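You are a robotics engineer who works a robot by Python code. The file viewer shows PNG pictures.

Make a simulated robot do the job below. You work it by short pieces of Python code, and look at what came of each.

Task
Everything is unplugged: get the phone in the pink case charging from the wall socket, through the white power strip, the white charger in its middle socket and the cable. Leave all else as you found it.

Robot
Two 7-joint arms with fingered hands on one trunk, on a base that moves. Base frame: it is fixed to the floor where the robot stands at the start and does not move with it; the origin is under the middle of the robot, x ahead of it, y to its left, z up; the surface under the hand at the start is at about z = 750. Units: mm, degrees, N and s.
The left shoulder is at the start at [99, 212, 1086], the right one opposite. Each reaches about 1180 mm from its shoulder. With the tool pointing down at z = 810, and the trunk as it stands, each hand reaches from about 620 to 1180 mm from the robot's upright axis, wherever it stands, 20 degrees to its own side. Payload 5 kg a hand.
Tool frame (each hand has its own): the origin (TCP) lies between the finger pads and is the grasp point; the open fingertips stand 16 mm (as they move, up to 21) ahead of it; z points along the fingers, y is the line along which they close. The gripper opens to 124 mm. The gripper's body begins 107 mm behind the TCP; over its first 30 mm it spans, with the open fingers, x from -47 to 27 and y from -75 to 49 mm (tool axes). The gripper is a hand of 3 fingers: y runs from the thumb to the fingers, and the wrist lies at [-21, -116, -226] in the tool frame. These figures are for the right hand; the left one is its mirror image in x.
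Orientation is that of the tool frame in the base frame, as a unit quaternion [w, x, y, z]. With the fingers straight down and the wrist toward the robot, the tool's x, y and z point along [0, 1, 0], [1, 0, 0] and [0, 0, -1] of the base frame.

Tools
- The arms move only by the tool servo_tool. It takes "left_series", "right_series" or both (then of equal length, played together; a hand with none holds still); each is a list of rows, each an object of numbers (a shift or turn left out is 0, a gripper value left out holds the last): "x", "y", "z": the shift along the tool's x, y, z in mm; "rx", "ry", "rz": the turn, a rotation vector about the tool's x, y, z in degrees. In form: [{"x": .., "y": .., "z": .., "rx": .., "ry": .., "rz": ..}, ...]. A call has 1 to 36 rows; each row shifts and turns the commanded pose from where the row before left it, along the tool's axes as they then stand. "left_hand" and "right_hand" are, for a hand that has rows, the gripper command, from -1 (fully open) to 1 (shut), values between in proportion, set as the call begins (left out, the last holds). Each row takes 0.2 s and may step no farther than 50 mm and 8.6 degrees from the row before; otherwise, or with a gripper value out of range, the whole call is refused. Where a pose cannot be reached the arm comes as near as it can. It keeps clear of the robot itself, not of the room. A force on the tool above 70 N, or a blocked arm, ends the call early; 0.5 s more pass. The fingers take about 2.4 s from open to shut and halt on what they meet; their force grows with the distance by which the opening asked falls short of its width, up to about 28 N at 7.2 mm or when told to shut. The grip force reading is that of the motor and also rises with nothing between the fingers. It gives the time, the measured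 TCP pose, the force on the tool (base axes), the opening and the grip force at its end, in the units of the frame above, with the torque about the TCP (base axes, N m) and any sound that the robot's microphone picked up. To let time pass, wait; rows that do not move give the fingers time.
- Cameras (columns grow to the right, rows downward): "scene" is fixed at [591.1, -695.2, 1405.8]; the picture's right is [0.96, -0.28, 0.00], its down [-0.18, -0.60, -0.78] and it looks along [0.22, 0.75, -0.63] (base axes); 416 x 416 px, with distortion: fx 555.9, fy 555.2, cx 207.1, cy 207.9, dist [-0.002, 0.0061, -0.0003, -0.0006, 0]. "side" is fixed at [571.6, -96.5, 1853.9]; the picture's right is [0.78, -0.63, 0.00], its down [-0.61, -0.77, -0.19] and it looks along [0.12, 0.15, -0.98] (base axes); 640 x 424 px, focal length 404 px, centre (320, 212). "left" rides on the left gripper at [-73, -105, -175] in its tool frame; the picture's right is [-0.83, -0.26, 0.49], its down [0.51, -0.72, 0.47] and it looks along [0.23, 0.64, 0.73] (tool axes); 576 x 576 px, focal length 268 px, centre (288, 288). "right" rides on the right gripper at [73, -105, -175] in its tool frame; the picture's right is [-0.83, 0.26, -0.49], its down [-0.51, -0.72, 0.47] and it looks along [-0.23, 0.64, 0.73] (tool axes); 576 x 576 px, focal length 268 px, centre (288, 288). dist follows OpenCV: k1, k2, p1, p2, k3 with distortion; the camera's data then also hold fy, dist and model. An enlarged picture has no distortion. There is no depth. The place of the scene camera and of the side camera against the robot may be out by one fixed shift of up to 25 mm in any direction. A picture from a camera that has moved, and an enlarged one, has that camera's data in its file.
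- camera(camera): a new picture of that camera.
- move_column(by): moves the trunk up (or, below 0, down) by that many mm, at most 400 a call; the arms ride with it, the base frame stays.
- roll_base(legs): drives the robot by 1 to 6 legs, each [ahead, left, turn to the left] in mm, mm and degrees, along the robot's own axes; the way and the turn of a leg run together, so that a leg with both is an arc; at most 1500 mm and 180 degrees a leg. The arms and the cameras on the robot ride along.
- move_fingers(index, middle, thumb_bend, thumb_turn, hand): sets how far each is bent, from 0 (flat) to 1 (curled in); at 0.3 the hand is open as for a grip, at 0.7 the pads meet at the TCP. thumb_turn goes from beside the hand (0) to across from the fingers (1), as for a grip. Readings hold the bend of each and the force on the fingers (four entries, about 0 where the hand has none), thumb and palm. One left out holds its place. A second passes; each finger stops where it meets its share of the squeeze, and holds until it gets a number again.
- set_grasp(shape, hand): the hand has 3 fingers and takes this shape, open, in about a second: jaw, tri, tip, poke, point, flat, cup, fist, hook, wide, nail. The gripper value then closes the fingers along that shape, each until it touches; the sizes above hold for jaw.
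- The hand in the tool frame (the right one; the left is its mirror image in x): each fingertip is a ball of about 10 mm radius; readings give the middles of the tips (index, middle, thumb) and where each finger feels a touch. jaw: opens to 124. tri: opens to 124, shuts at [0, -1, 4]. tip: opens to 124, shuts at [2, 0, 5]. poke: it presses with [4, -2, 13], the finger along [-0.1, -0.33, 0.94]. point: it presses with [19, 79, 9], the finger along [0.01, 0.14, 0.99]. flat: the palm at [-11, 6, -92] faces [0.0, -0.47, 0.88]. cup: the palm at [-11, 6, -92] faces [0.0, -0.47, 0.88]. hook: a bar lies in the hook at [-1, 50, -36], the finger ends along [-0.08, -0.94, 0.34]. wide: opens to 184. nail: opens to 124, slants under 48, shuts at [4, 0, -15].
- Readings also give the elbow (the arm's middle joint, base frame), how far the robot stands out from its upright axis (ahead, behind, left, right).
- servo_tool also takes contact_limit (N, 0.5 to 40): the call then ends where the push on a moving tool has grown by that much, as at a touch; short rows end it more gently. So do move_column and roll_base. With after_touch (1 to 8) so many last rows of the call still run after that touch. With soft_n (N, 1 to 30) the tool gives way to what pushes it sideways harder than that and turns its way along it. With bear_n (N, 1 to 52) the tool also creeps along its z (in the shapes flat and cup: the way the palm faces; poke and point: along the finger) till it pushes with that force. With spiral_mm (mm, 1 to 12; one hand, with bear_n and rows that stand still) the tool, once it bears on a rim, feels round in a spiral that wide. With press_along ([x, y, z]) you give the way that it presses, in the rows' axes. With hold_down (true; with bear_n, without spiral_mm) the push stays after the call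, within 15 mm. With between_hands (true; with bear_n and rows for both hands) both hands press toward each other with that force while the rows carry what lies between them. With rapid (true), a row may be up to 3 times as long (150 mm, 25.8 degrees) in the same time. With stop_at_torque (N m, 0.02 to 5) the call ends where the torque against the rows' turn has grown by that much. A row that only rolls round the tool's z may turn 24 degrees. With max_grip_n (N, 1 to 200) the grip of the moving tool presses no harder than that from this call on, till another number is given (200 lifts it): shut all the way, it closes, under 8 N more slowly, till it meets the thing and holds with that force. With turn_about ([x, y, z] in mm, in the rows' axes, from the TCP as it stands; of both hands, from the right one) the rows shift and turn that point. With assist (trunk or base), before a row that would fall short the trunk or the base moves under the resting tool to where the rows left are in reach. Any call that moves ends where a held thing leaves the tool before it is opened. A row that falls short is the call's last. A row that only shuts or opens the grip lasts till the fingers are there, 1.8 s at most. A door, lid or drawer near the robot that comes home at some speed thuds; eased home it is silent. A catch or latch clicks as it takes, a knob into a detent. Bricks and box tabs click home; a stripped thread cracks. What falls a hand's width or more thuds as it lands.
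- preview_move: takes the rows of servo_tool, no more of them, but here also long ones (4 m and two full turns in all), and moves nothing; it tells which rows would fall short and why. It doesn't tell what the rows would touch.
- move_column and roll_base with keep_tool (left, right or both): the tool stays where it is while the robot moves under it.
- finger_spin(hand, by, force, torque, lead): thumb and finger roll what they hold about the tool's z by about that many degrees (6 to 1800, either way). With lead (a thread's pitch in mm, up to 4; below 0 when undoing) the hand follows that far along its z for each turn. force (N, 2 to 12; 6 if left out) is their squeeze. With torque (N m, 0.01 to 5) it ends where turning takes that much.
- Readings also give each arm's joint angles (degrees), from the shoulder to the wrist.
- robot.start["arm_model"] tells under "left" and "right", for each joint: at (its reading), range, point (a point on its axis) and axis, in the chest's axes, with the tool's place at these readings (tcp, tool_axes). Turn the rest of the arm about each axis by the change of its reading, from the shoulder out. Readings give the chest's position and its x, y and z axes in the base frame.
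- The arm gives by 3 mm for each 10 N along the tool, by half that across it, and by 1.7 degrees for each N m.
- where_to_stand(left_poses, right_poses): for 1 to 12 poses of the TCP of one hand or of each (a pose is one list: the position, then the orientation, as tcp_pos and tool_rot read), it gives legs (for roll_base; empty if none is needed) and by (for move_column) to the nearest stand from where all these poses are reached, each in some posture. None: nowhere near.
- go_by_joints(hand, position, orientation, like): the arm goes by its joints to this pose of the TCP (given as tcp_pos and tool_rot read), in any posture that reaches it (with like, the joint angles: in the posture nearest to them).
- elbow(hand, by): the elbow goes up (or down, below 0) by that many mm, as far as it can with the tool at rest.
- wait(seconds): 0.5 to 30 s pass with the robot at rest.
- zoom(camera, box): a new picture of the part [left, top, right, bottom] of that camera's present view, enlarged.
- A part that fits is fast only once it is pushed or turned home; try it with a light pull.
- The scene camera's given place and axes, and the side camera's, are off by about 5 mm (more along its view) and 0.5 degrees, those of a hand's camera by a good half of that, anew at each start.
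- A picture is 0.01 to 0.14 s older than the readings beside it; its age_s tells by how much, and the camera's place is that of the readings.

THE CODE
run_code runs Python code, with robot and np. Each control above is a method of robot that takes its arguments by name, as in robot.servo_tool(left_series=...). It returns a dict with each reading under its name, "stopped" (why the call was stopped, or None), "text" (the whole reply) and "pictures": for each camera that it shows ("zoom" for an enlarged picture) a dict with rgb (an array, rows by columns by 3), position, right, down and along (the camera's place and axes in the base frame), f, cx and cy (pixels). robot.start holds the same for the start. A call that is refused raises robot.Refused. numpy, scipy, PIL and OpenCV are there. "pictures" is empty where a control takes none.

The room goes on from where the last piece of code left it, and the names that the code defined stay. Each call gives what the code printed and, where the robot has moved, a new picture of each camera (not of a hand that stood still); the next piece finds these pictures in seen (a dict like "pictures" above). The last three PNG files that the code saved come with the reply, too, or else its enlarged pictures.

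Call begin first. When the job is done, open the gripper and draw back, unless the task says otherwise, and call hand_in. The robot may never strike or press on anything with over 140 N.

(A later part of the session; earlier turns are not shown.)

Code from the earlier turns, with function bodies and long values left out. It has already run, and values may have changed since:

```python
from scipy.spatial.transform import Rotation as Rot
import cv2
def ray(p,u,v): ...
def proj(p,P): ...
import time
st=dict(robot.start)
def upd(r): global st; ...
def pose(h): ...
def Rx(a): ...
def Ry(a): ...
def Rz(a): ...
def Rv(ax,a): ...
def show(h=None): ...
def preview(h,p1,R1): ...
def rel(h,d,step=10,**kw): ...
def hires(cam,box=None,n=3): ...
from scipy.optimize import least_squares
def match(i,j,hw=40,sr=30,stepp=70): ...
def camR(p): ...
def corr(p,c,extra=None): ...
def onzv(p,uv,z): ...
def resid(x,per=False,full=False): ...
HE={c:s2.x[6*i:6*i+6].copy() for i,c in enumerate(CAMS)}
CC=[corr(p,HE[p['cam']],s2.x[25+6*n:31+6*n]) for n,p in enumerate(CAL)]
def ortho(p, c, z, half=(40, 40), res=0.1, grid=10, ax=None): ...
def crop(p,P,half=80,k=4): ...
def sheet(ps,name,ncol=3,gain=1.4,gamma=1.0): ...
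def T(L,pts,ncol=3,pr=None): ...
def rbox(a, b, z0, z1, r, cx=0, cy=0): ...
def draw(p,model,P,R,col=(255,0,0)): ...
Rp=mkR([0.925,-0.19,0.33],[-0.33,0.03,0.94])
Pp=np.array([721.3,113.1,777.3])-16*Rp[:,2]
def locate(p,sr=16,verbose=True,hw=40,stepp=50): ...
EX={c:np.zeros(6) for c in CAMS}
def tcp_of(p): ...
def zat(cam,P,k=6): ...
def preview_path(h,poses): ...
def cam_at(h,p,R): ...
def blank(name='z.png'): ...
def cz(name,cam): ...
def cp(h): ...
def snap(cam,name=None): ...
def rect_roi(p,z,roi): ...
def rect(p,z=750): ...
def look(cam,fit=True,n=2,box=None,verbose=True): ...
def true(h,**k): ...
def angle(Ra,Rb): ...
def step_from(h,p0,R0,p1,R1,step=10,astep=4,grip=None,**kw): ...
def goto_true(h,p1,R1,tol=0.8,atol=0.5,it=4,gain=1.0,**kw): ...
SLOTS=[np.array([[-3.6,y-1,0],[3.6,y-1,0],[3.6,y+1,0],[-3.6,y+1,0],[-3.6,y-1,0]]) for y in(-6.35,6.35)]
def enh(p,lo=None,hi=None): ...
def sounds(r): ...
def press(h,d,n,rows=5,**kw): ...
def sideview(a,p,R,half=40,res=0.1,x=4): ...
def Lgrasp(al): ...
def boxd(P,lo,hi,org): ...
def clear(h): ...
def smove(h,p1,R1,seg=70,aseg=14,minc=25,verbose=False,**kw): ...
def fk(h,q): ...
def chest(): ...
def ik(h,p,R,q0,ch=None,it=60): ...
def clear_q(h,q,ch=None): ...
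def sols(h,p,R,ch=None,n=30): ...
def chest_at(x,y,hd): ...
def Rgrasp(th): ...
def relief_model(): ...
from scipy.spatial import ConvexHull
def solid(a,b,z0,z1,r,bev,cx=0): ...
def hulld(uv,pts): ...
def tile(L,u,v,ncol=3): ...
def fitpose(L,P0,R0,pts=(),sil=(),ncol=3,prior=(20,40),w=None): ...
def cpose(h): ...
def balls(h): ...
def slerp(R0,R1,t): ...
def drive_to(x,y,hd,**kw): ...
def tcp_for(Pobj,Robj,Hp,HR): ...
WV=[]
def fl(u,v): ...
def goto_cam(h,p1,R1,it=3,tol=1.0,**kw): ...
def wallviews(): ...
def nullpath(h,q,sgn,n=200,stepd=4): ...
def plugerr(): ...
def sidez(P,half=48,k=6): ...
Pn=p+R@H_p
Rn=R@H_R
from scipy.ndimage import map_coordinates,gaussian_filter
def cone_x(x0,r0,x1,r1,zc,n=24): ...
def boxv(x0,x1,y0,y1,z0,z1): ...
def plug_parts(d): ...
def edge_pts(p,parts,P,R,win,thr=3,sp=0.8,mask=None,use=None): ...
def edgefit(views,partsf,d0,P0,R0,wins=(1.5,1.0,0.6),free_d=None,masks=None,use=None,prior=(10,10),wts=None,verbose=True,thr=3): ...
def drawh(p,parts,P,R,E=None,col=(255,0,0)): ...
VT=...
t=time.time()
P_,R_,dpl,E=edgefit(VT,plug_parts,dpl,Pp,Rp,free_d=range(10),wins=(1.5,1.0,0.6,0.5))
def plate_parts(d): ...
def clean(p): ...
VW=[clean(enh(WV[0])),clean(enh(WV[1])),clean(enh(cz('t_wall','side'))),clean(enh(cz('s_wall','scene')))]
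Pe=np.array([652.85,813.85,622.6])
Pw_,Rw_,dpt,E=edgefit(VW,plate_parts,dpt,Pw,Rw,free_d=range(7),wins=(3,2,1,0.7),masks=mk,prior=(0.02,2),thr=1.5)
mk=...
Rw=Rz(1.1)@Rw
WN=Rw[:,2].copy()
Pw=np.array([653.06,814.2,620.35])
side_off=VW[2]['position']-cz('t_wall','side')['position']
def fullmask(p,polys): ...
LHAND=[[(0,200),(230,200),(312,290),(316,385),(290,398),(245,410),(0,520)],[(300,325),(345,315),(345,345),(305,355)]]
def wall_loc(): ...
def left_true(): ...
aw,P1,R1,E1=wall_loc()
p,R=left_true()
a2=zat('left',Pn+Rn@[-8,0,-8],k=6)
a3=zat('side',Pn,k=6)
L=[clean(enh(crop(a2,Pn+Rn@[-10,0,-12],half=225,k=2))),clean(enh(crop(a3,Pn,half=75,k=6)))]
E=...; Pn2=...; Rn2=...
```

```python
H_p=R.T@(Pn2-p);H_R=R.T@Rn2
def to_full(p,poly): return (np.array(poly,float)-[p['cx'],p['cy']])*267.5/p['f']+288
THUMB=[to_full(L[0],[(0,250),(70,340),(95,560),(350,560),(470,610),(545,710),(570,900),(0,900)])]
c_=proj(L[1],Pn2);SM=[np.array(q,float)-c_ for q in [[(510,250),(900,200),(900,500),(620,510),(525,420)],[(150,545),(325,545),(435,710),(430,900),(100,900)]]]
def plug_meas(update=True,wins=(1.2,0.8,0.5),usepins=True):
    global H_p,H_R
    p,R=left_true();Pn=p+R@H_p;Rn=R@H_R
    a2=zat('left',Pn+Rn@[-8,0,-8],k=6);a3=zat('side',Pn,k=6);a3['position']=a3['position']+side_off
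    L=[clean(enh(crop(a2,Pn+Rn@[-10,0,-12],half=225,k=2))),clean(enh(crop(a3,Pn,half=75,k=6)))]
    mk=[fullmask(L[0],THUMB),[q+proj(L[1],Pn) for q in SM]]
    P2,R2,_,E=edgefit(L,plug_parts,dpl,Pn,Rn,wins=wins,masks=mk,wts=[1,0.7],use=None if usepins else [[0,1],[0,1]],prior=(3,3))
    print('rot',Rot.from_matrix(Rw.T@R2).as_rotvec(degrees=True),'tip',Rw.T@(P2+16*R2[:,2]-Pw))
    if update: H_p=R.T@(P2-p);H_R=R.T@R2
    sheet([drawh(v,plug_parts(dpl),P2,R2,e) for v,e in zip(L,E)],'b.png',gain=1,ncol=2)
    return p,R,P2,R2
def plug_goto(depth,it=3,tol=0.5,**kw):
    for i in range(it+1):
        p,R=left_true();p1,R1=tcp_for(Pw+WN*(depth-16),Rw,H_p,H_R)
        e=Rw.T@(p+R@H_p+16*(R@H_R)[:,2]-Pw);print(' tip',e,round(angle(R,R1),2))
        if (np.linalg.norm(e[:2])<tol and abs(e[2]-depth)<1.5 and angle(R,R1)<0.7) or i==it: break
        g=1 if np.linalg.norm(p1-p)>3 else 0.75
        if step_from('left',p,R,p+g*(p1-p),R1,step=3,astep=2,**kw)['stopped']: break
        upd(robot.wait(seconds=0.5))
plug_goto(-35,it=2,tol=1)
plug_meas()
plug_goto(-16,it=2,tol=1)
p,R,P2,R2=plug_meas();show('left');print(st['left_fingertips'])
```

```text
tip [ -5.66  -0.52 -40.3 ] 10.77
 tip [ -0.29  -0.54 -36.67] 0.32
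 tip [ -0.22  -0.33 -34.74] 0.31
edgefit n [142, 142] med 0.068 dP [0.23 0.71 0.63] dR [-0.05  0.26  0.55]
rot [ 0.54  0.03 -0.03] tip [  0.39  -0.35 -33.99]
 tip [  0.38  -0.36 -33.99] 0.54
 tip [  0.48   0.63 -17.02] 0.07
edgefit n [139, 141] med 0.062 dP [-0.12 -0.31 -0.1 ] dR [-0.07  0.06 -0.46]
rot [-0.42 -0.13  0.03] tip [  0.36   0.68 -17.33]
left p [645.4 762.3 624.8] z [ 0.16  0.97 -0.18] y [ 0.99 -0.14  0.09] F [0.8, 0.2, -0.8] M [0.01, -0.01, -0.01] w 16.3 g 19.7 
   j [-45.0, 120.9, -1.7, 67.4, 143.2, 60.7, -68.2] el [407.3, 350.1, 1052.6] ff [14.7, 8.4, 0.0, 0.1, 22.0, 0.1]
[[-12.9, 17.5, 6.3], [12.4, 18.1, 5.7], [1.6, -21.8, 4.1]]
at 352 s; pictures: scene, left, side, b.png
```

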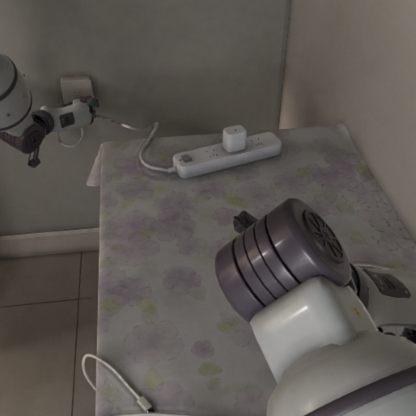

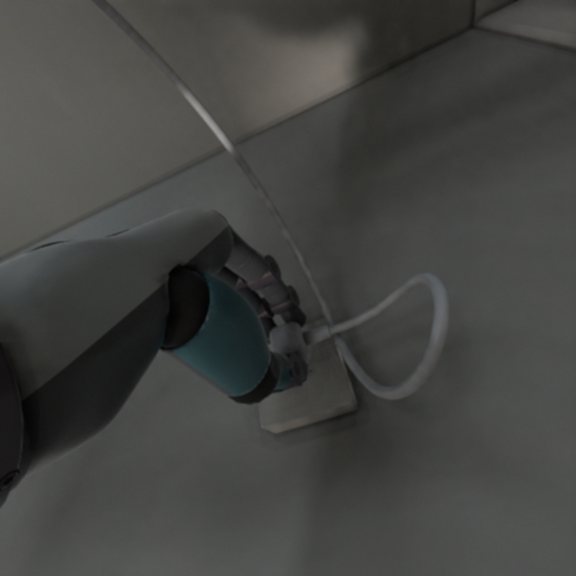

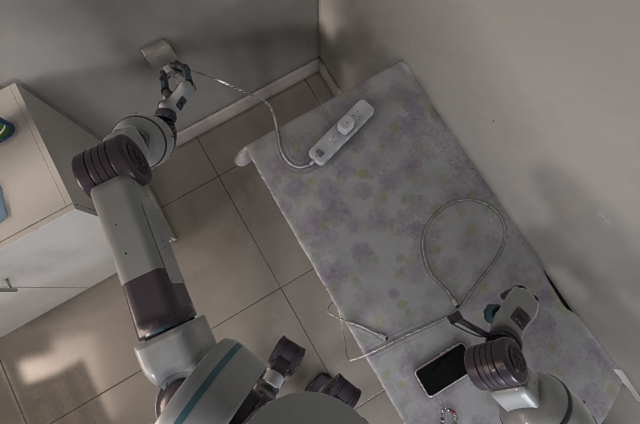

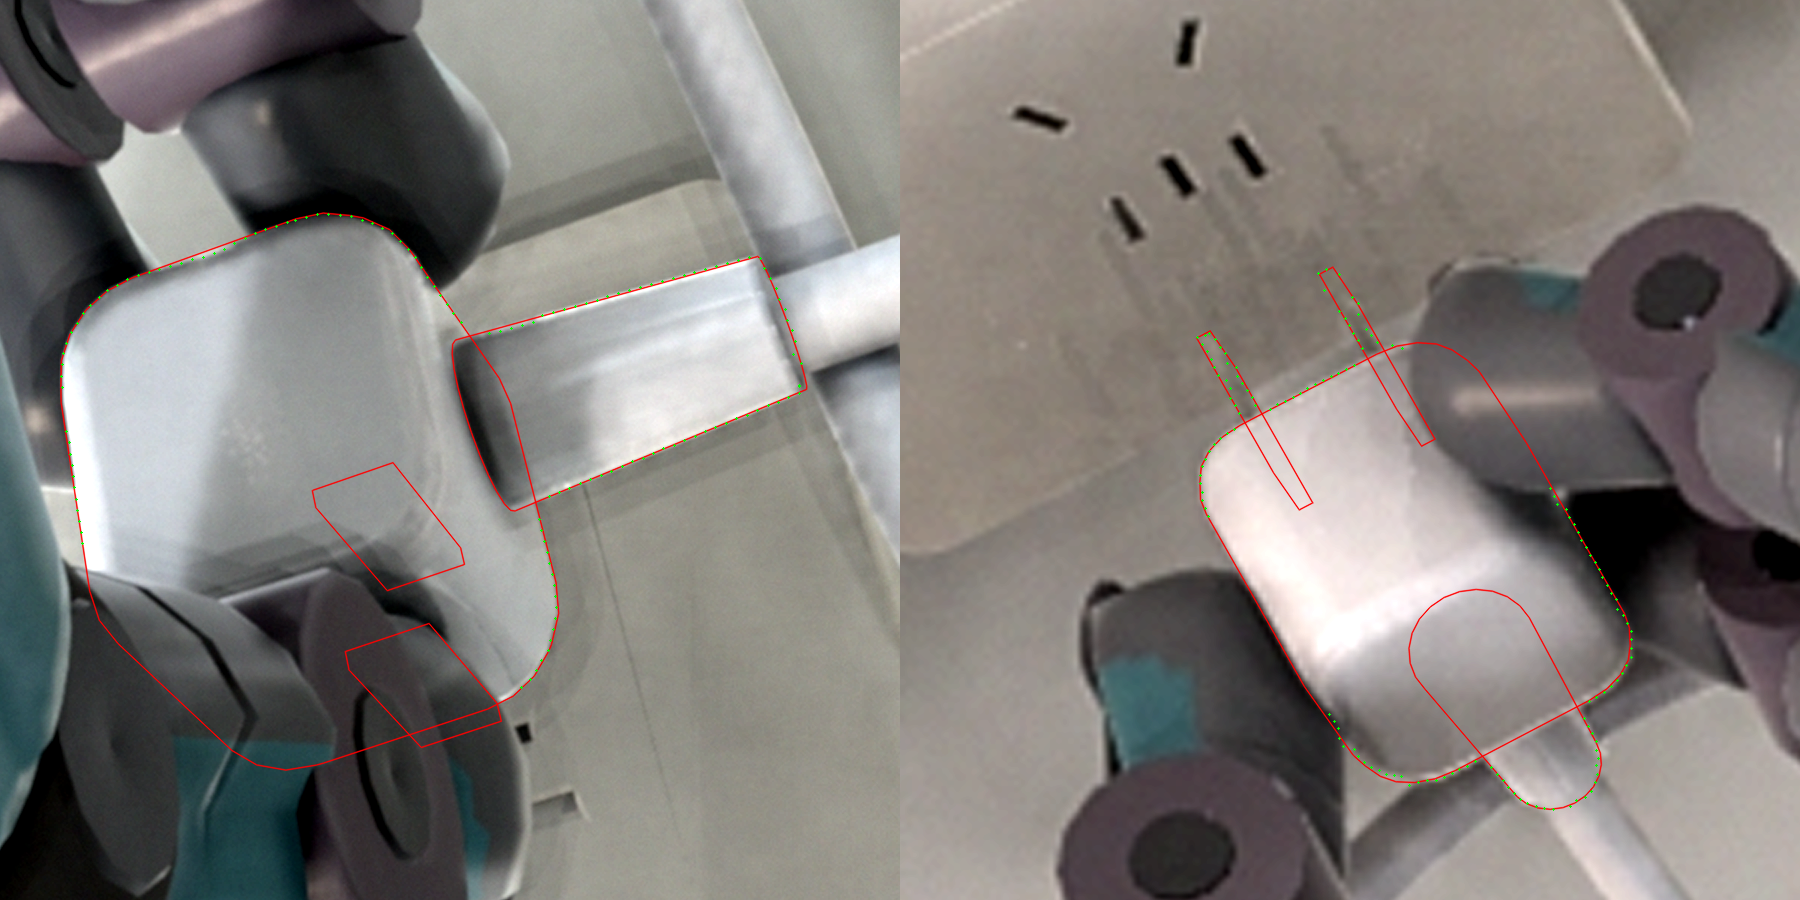

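```python
plug_goto(-2.8,it=6,tol=0.4,contact_limit=3)
r=rel('left',WN*8,step=0.8,contact_limit=4);upd(robot.wait(seconds=0.5));print(st['left_mean force'])
p,R,P2,R2=plug_meas(update=False,usepins=False)
sheet([sidez(Pw-WN*4)],'a.png',gain=1)
```

```text
tip [  0.37   0.68 -17.3 ] 0.45
 tip [ 0.35  0.51 -2.19] 0.23
 tip [-0.35 -0.48 -3.1 ] 0.27
 tip [ 0.62  0.86 -2.26] 0.21
 tip [-1.11 -0.55 -2.39] 0.37
 tip [-0.01  0.1  -2.19] 0.51
STOPPED stopped in row 7 (left hand): the force on the tool changed by as much as was asked; the commanded pose now lies on the row's line, as far along as the tool got
MISS left 5.3 0.2
[0.44, -1.12, -0.58]
edgefit n [142, 105] med 0.064 dP [-0.03  0.02 -0.3 ] dR [-0.37  0.72 -0.73]
rot [-0.91 -0.63  1.15] tip [-0.26 -0.67 -0.68]
at 361 s; pictures: scene, left, side, b.png, a.png
```

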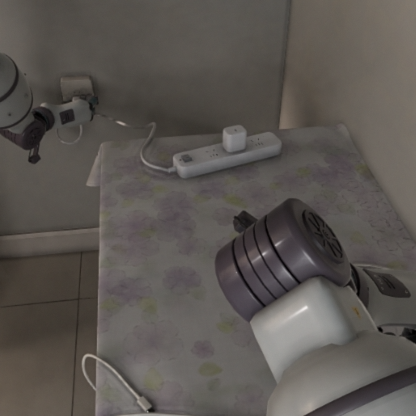

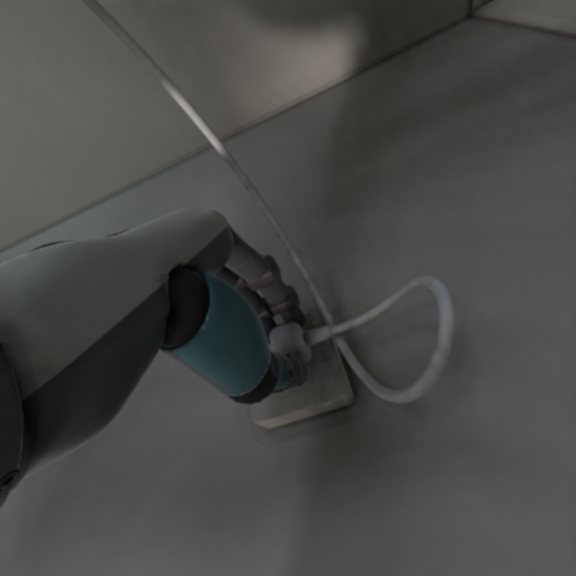

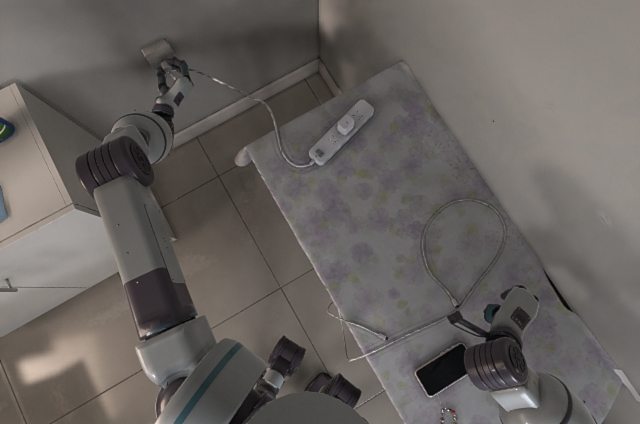

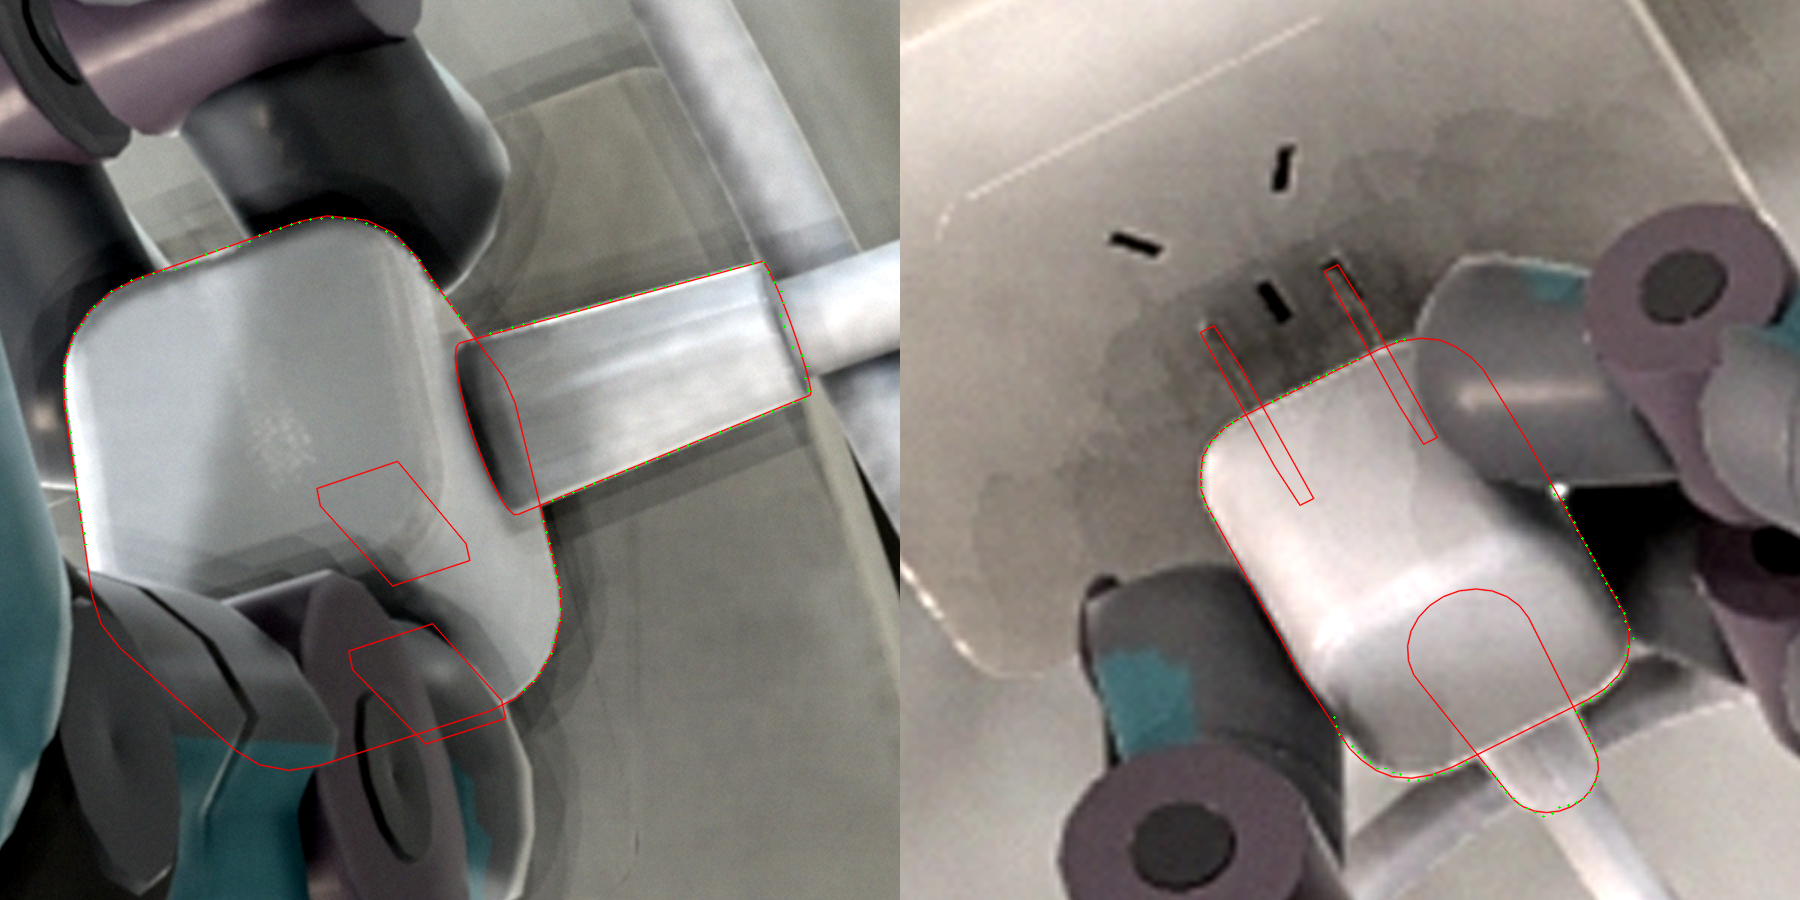

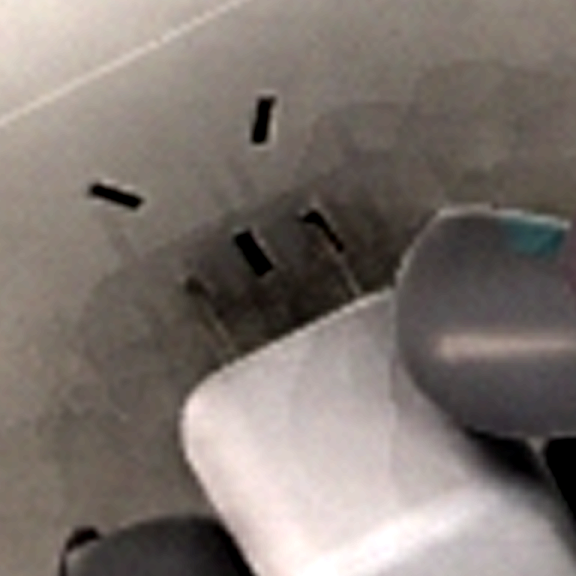

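```python
def tipw():
    p,R=left_true();return Rw.T@(p+R@H_p+16*(R@H_R)[:,2]-Pw)
p,R,P2,R2=plug_meas(update=True,usepins=False)
for k in range(6):
    e=tipw();print(k,'at',e)
    if e[2]>1.3: break
    rel('left',Rw@[-e[0]*0.9+0.1,-e[1]*0.9,-0.8],step=2)
    r=rel('left',WN*5,step=0.7,contact_limit=3.5);upd(robot.wait(seconds=0.5));print('   F',st['left_mean force'])
p,R,P2,R2=plug_meas(update=False,usepins=False)
sheet([sidez(Pw-WN*4)],'a.png',gain=1)
```

```text
edgefit n [142, 106] med 0.065 dP [-0.04 -0.   -0.3 ] dR [-0.36  0.72 -0.8 ]
rot [-0.98 -0.62  1.15] tip [-0.25 -0.64 -0.69]
0 at [-0.27 -0.66 -0.75]
STOPPED stopped in row 5 (left hand): the force on the tool changed by as much as was asked; the commanded pose now lies on the row's line, as far along as the tool got
MISS left 4.7 0.2
   F [-0.07, -1.14, -0.73]
1 at [ 0.34  0.13 -0.59]
STOPPED stopped in row 7 (left hand): the force on the tool changed by as much as was asked; the commanded pose now lies on the row's line, as far along as the tool got
MISS left 5.0 0.0
   F [0.24, -0.29, -0.66]
2 at [-0.29  0.7  -0.64]
STOPPED stopped in row 6 (left hand): the force on the tool changed by as much as was asked; the commanded pose now lies on the row's line, as far along as the tool got
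MISS left 6.5 0.0
   F [0.01, -0.4, 0.02]
3 at [ 0.49 -0.   -0.31]
STOPPED stopped in row 6 (left hand): the force on the tool changed by as much as was asked; the commanded pose now lies on the row's line, as far along as the tool got
MISS left 3.9 0.2
   F [-0.21, -1.42, -0.14]
4 at [ 0.13  0.18 -0.73]
STOPPED stopped in row 5 (left hand): the force on the tool changed by as much as was asked; the commanded pose now lies on the row's line, as far along as the tool got
MISS left 4.6 0.0
   F [0.16, -0.37, -0.59]
5 at [ 0.07 -0.32 -0.4 ]
STOPPED stopped in row 7 (left hand): the force on the tool changed by as much as was asked; the commanded pose now lies on the row's line, as far along as the tool got
MISS left 3.4 0.2
   F [0.17, -0.97, -0.45]
edgefit n [144, 112] med 0.066 dP [ 0.2  -0.24 -0.7 ] dR [-1.43  0.94 -0.01]
rot [-0.96 -2.33  1.86] tip [-1.72 -0.02 -0.63]
at 376 s; pictures: scene, side, b.png, a.png
```

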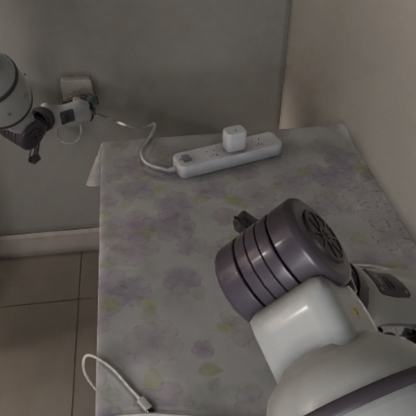

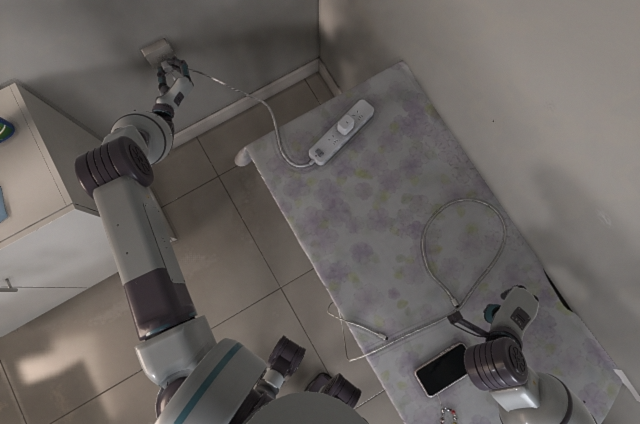

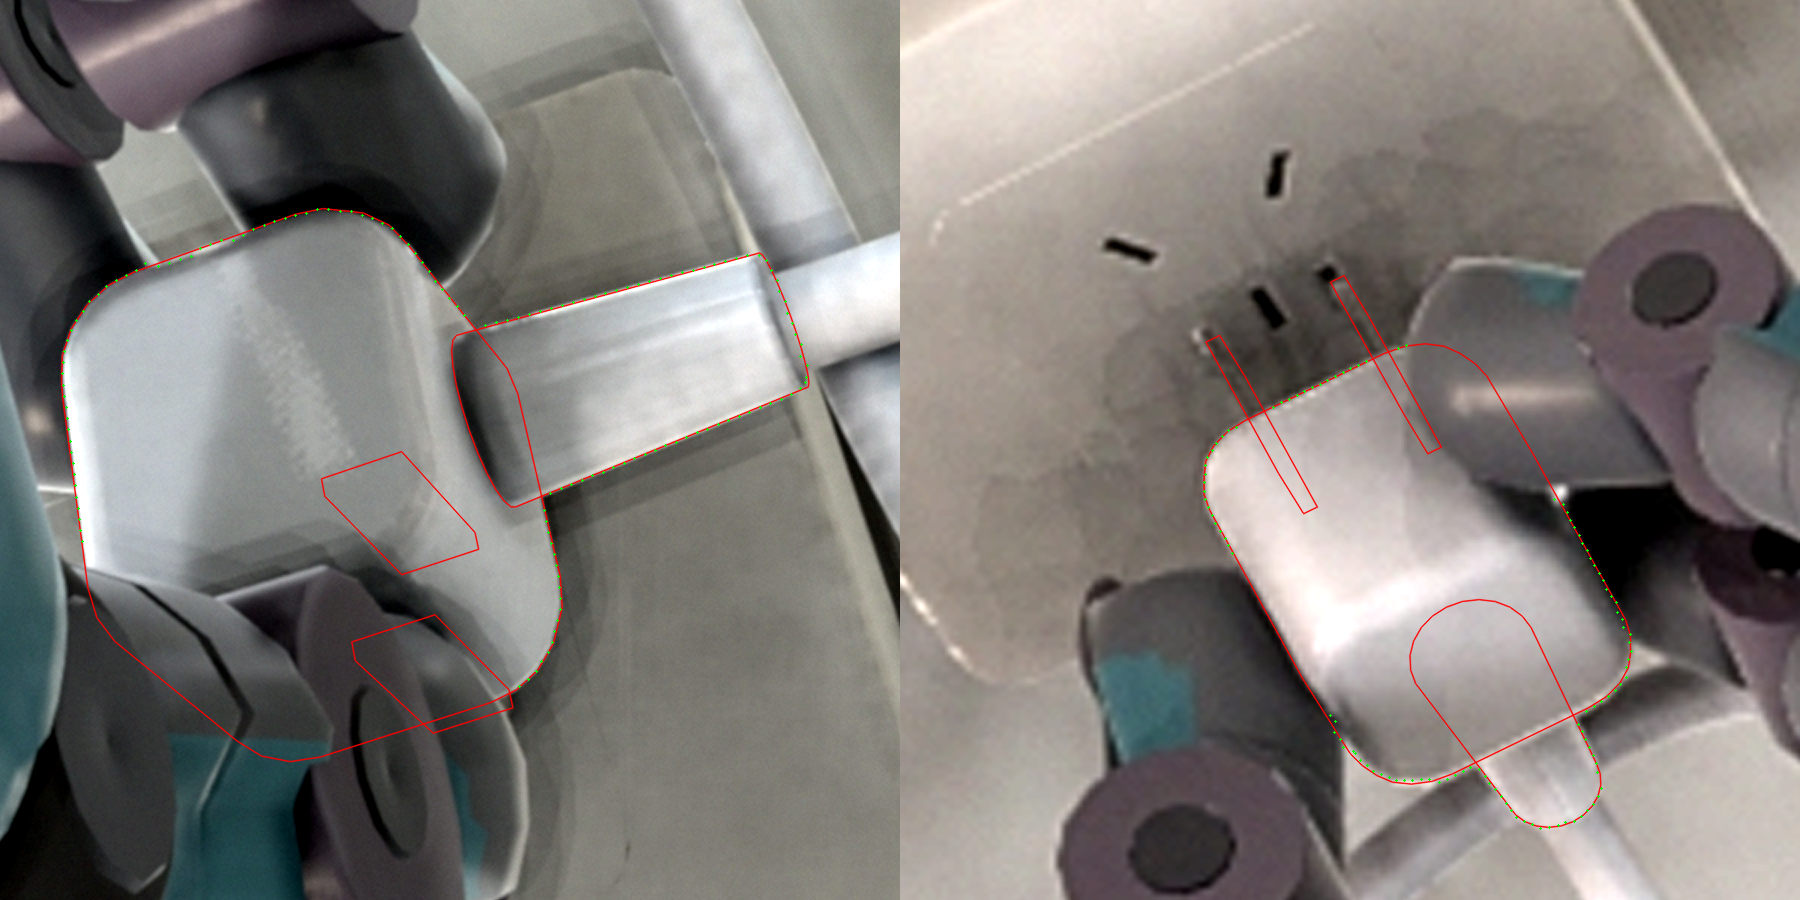

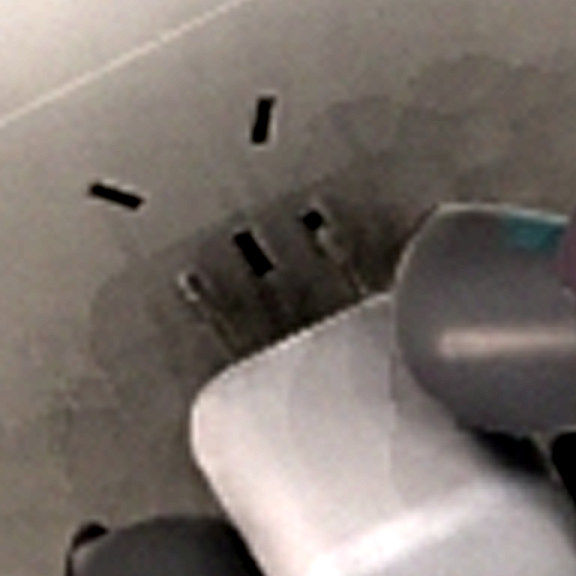

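```python
def peck(bias=(0.35,0.0),tilt=0.8,maxit=6,tol=0.35):
    for i in range(maxit):
        p,R,P2,R2=plug_meas(update=True,usepins=False,wins=(1.0,0.5))
        tip=P2+16*R2[:,2];e=Rw.T@(tip-Pw)-[bias[0],bias[1],0]
        Rt=Rv(Rw[:,1],tilt)@Rw
        if abs(e[0])<tol*1.3 and abs(e[1])<tol and -2.2<e[2] and angle(R2,Rt)<1.5: break
        Q=slerp(R2,Rt,1.0 if angle(R2,Rt)>1.2 else 0)@R2.T
        d=Rw@np.array([-e[0],-e[1],-1.5-e[2]]);d*=1 if np.linalg.norm(d)>2 else 0.7
        step_from('left',p,R,tip+d+Q@(p-tip),Q@R,step=2,astep=1);upd(robot.wait(seconds=0.5))
    r=rel('left',WN*6,step=0.8,contact_limit=4);upd(robot.wait(seconds=0.5));print('   F',st['left_mean force'])
    p,R,P2,R2=plug_meas(update=True,usepins=False,wins=(1.0,0.5))
    return Rw.T@(P2+16*R2[:,2]-Pw)
rel('left',-WN*2.5,step=1.5)
e=peck()
sheet([sidez(Pw-WN*4)],'a.png',gain=1)
```

```text
edgefit n [145, 111] med 0.074 dP [ 0.27 -0.38 -0.69] dR [-0.97  0.81 -0.55]
rot [-1.55 -1.8   1.77] tip [-0.67 -0.54 -2.34]
edgefit n [145, 106] med 0.069 dP [-0.02  0.2  -0.04] dR [-0.44  0.32  0.69]
rot [ 0.49  0.54 -0.13] tip [ 0.08  1.02 -2.16]
edgefit n [145, 103] med 0.067 dP [-0.    0.03 -0.02] dR [-0.11  0.07  0.05]
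rot [ 0.63  0.39 -0.02] tip [-0.14  0.04 -2.2 ]
edgefit n [143, 106] med 0.061 dP [ 0.02 -0.02 -0.14] dR [-0.21  0.25  0.06]
rot [0.68 0.18 0.12] tip [-0.47  0.3  -1.34]
edgefit n [145, 107] med 0.063 dP [-0.02  0.19  0.18] dR [-0.08 -1.91  0.12]
rot [ 0.75  0.38 -1.76] tip [ 0.61  0.22 -1.51]
edgefit n [145, 103] med 0.065 dP [-0.08 -0.07  0.14] dR [-0.08  0.66 -0.02]
rot [0.25 0.42 0.65] tip [ 0.49 -0.59 -1.5 ]
STOPPED stopped in row 5 (left hand): the force on the tool changed by as much as was asked; the commanded pose now lies on the row's line, as far along as the tool got
MISS left 4.4 0.0
   F [0.01, -0.98, -0.3]
edgefit n [142, 110] med 0.055 dP [ 0.08 -0.06 -0.09] dR [-0.44  2.28  0.07]
rot [ 0.2  -0.28  2.85] tip [ 0.05 -0.32 -0.78]
at 386 s; pictures: scene, left, side, b.png, a.png
```

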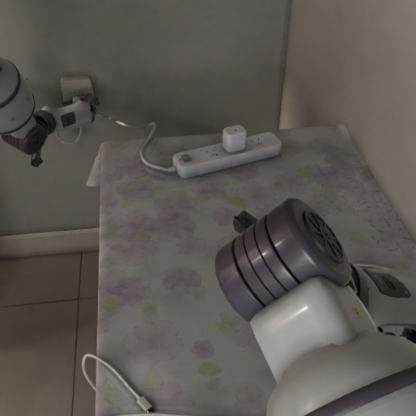

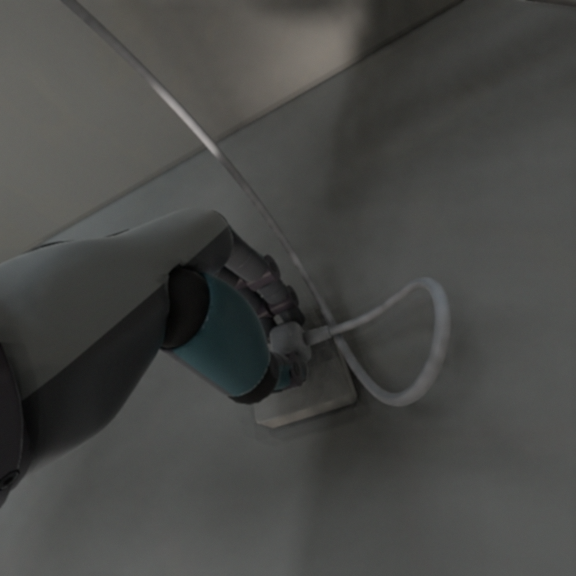

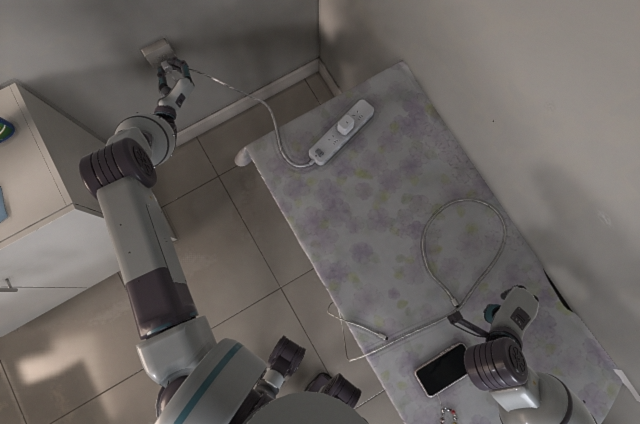

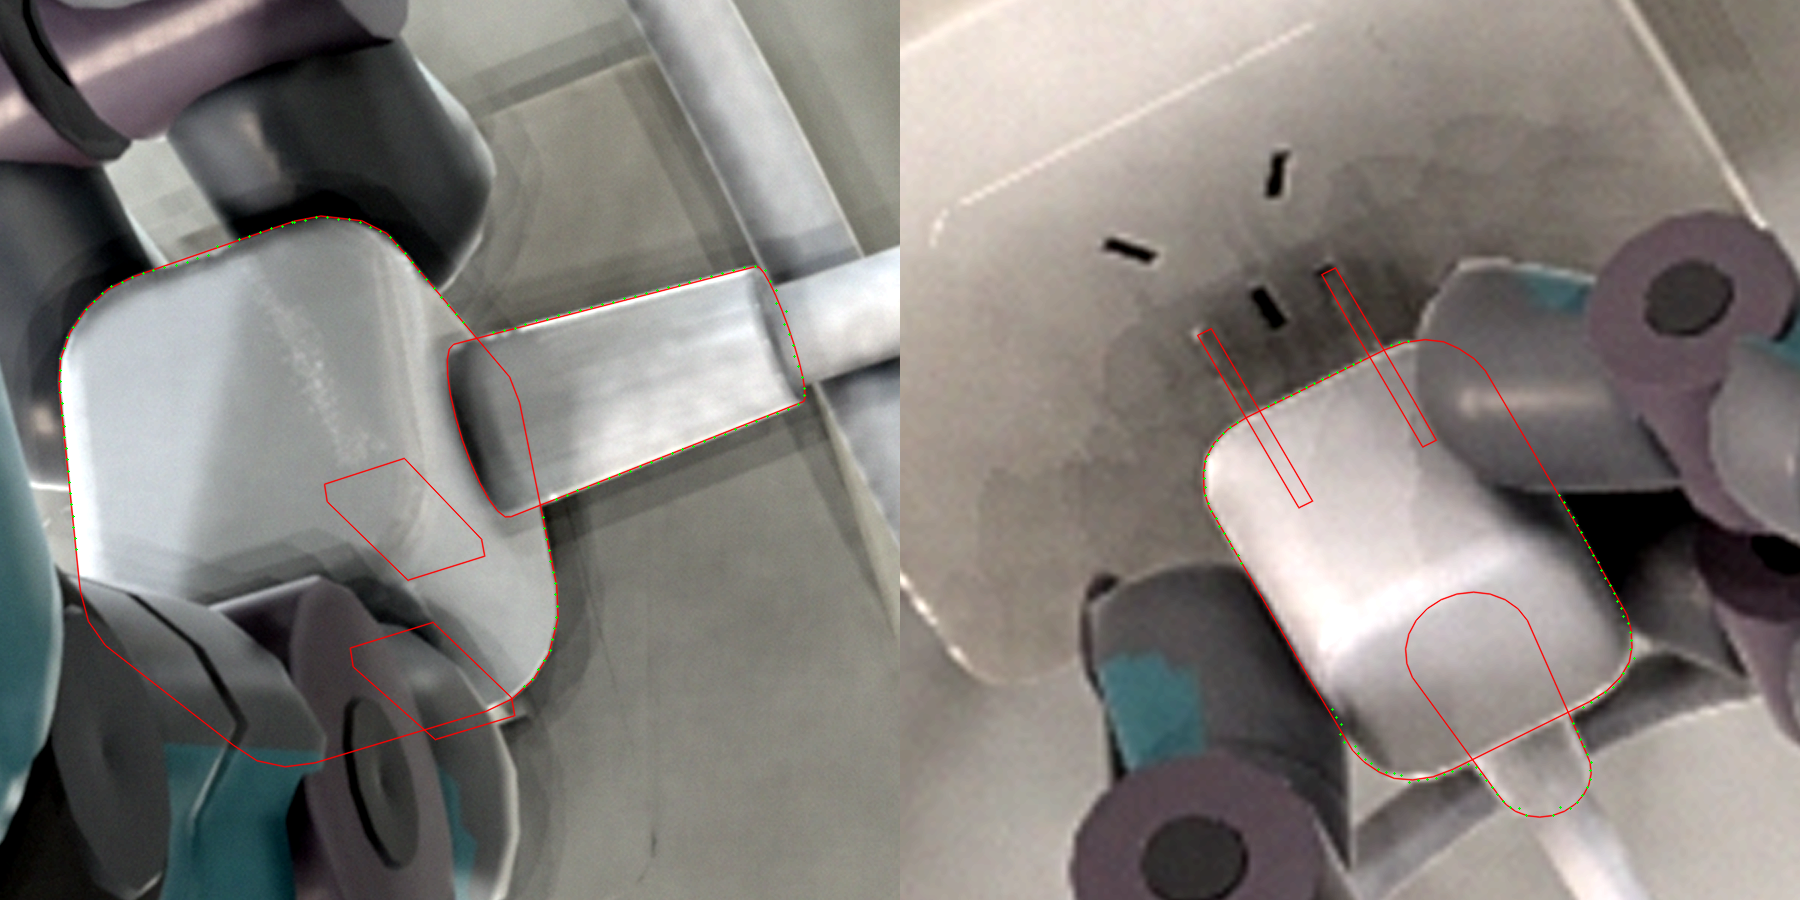

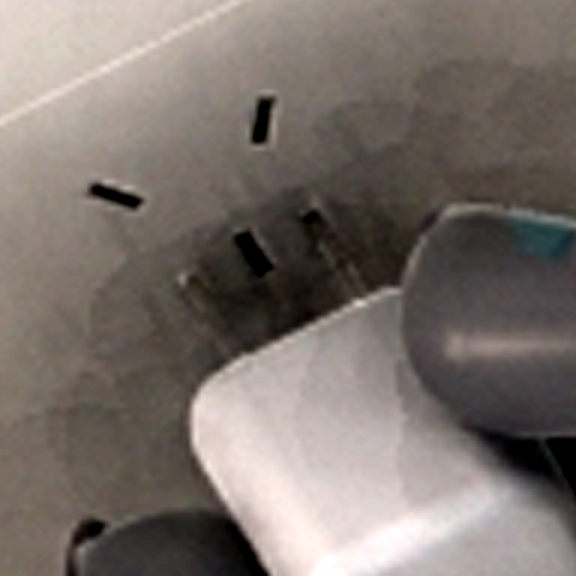

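```python
def wiggle(h,d,n,offs,**kw):
    R=pose(h)[1];d=np.array(d,float);d/=np.linalg.norm(d);rows=[];prev=np.zeros(3)
    for o in offs:
        t=R.T@(np.array(o,float)-prev);prev=np.array(o,float);rows.append(dict(x=float(t[0]),y=float(t[1]),z=float(t[2])))
    return upd(robot.servo_tool(**{h+'_series':rows},bear_n=n,press_along=[float(x) for x in R.T@d],**kw))
X_,Y_=Rw[:,0],Rw[:,1]
offs=[0*X_]*3+[0.9*Y_]*2+[0.9*Y_+0.7*X_]*2+[0.7*X_]*2+[-0.5*Y_+0.7*X_]*2+[0.3*Y_+0.2*X_]*3
r=wiggle('left',WN,8,offs);print(r['stopped'],st.get('left_mean force'),st['left_ft_force'],sounds(r))
p,R,P2,R2=plug_meas(update=True,usepins=False,wins=(1.5,1.0,0.5))
sheet([sidez(Pw-WN*4)],'a.png',gain=1);show('left')
```

```text
None [-2.1, -8.91, 0.16] [-1.4, -8.8, 0.1] []
edgefit n [142, 111] med 0.066 dP [ 0.02 -0.7  -0.51] dR [-0.14  1.77  0.41]
rot [ 0.56 -0.77  4.6 ] tip [ 0.1  -0.29 -0.7 ]
left p [647.1 778.7 623.4] z [ 0.14  0.98 -0.13] y [ 0.99 -0.13  0.09] F [-1.4, -8.8, 0.1] M [-0.04, -0.03, 0.01] w 15.8 g 28.2 
   j [-49.6, 121.1, 2.2, 62.9, 144.3, 60.9, -69.2] el [408.8, 349.5, 1032.3] ff [19.4, 11.7, 0.1, 0.0, 30.7, 0.0]
at 389 s; pictures: scene, side, b.png, a.png
```

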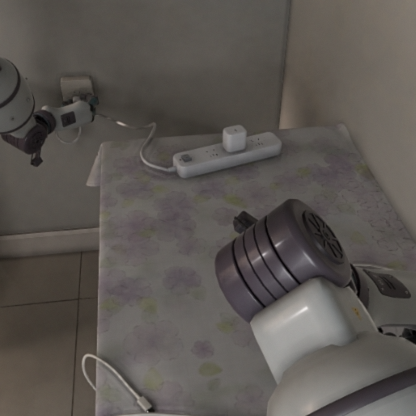

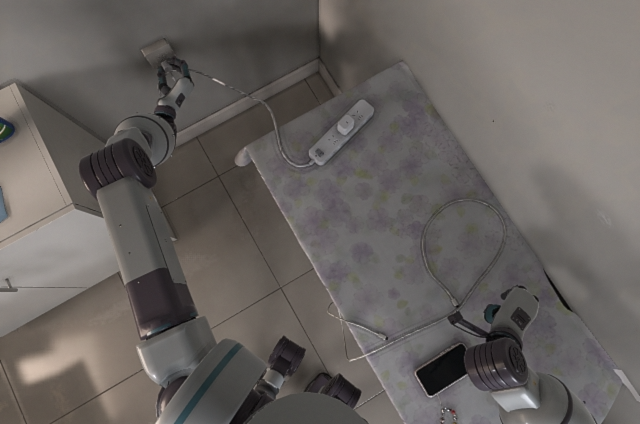

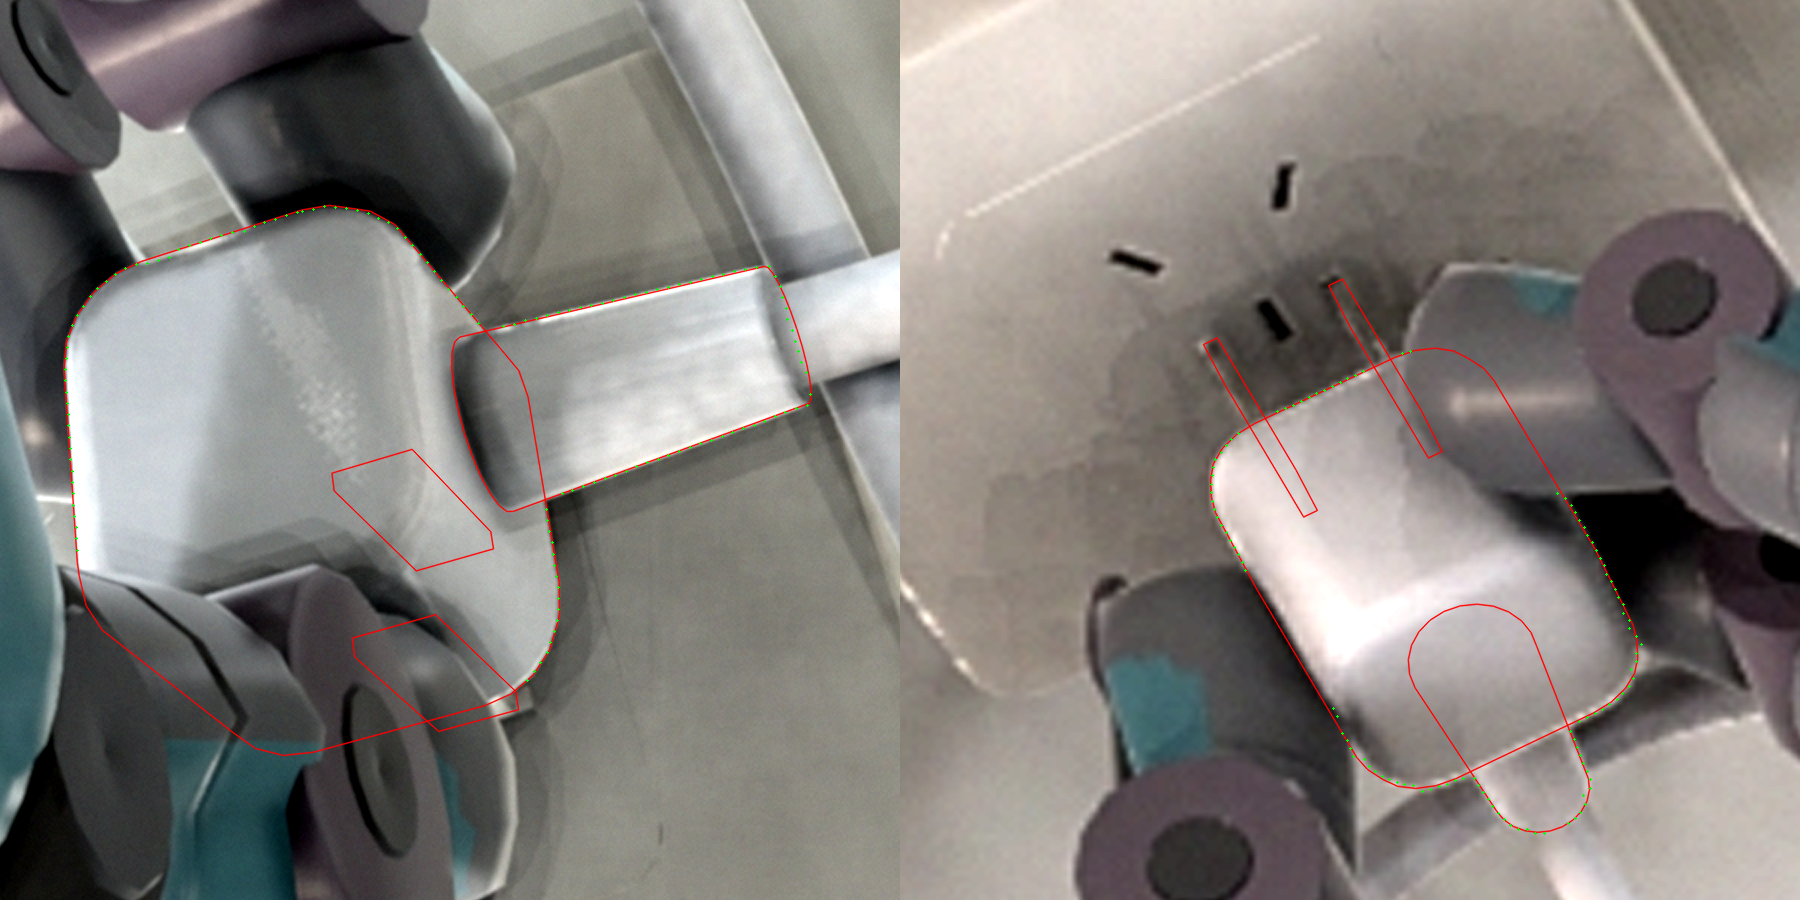

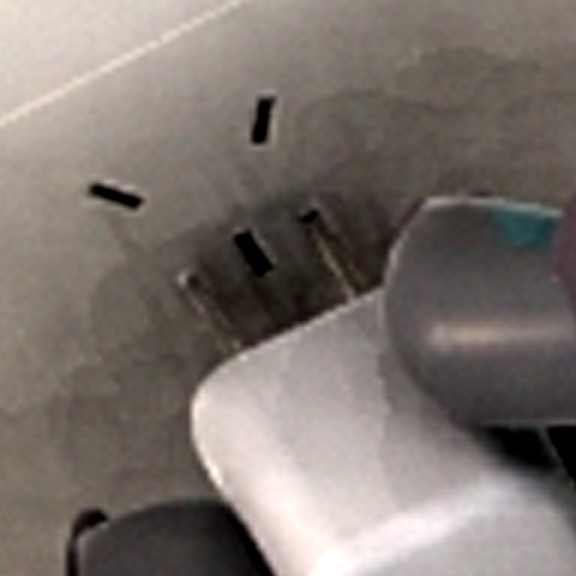

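```python
rel('left',-WN*14,step=2)
upd(robot.servo_tool(left_series=[{}]*3,left_hand=1,max_grip_n=19))
p,R=left_true()
step_from('left',p,R,p+X_*22+Y_*10,R,step=4);upd(robot.wait(seconds=0.5))
wall_loc()
a=zat('left',Pw,k=6);c1=enh(crop(a,Pw+X_*4,half=150,k=3))
a3=zat('side',Pw,k=6);a3['position']=a3['position']+side_off;c2=enh(crop(a3,Pw,half=50,k=9))
PINF=[np.array([[-3.15,y-.7,0],[3.15,y-.7,0],[3.15,y+.7,0],[-3.15,y+.7,0],[-3.15,y-.7,0]]) for y in(-6.35,6.35)]
sheet([c1,c2,draw(c1,PINF,Pw,Rw),draw(c2,PINF,Pw,Rw)],'a.png',gain=1,ncol=2);show('left')
```

```text
MISS left 3.5 0.2
left p [655.1 766.3 644.7] z [ 0.14  0.98 -0.12] y [ 0.99 -0.13  0.09] F [0.4, -0.2, -1.2] M [-0.03, 0.02, -0.05] w 15.7 g 13.2 
   j [-42.9, 119.8, 0.2, 68.2, 143.7, 60.8, -73.2] el [402.8, 351.1, 1061.1] ff [12.1, 5.4, 0.1, 0.0, 15.3, 0.0]
at 394 s; pictures: scene, left, side, a.png
```

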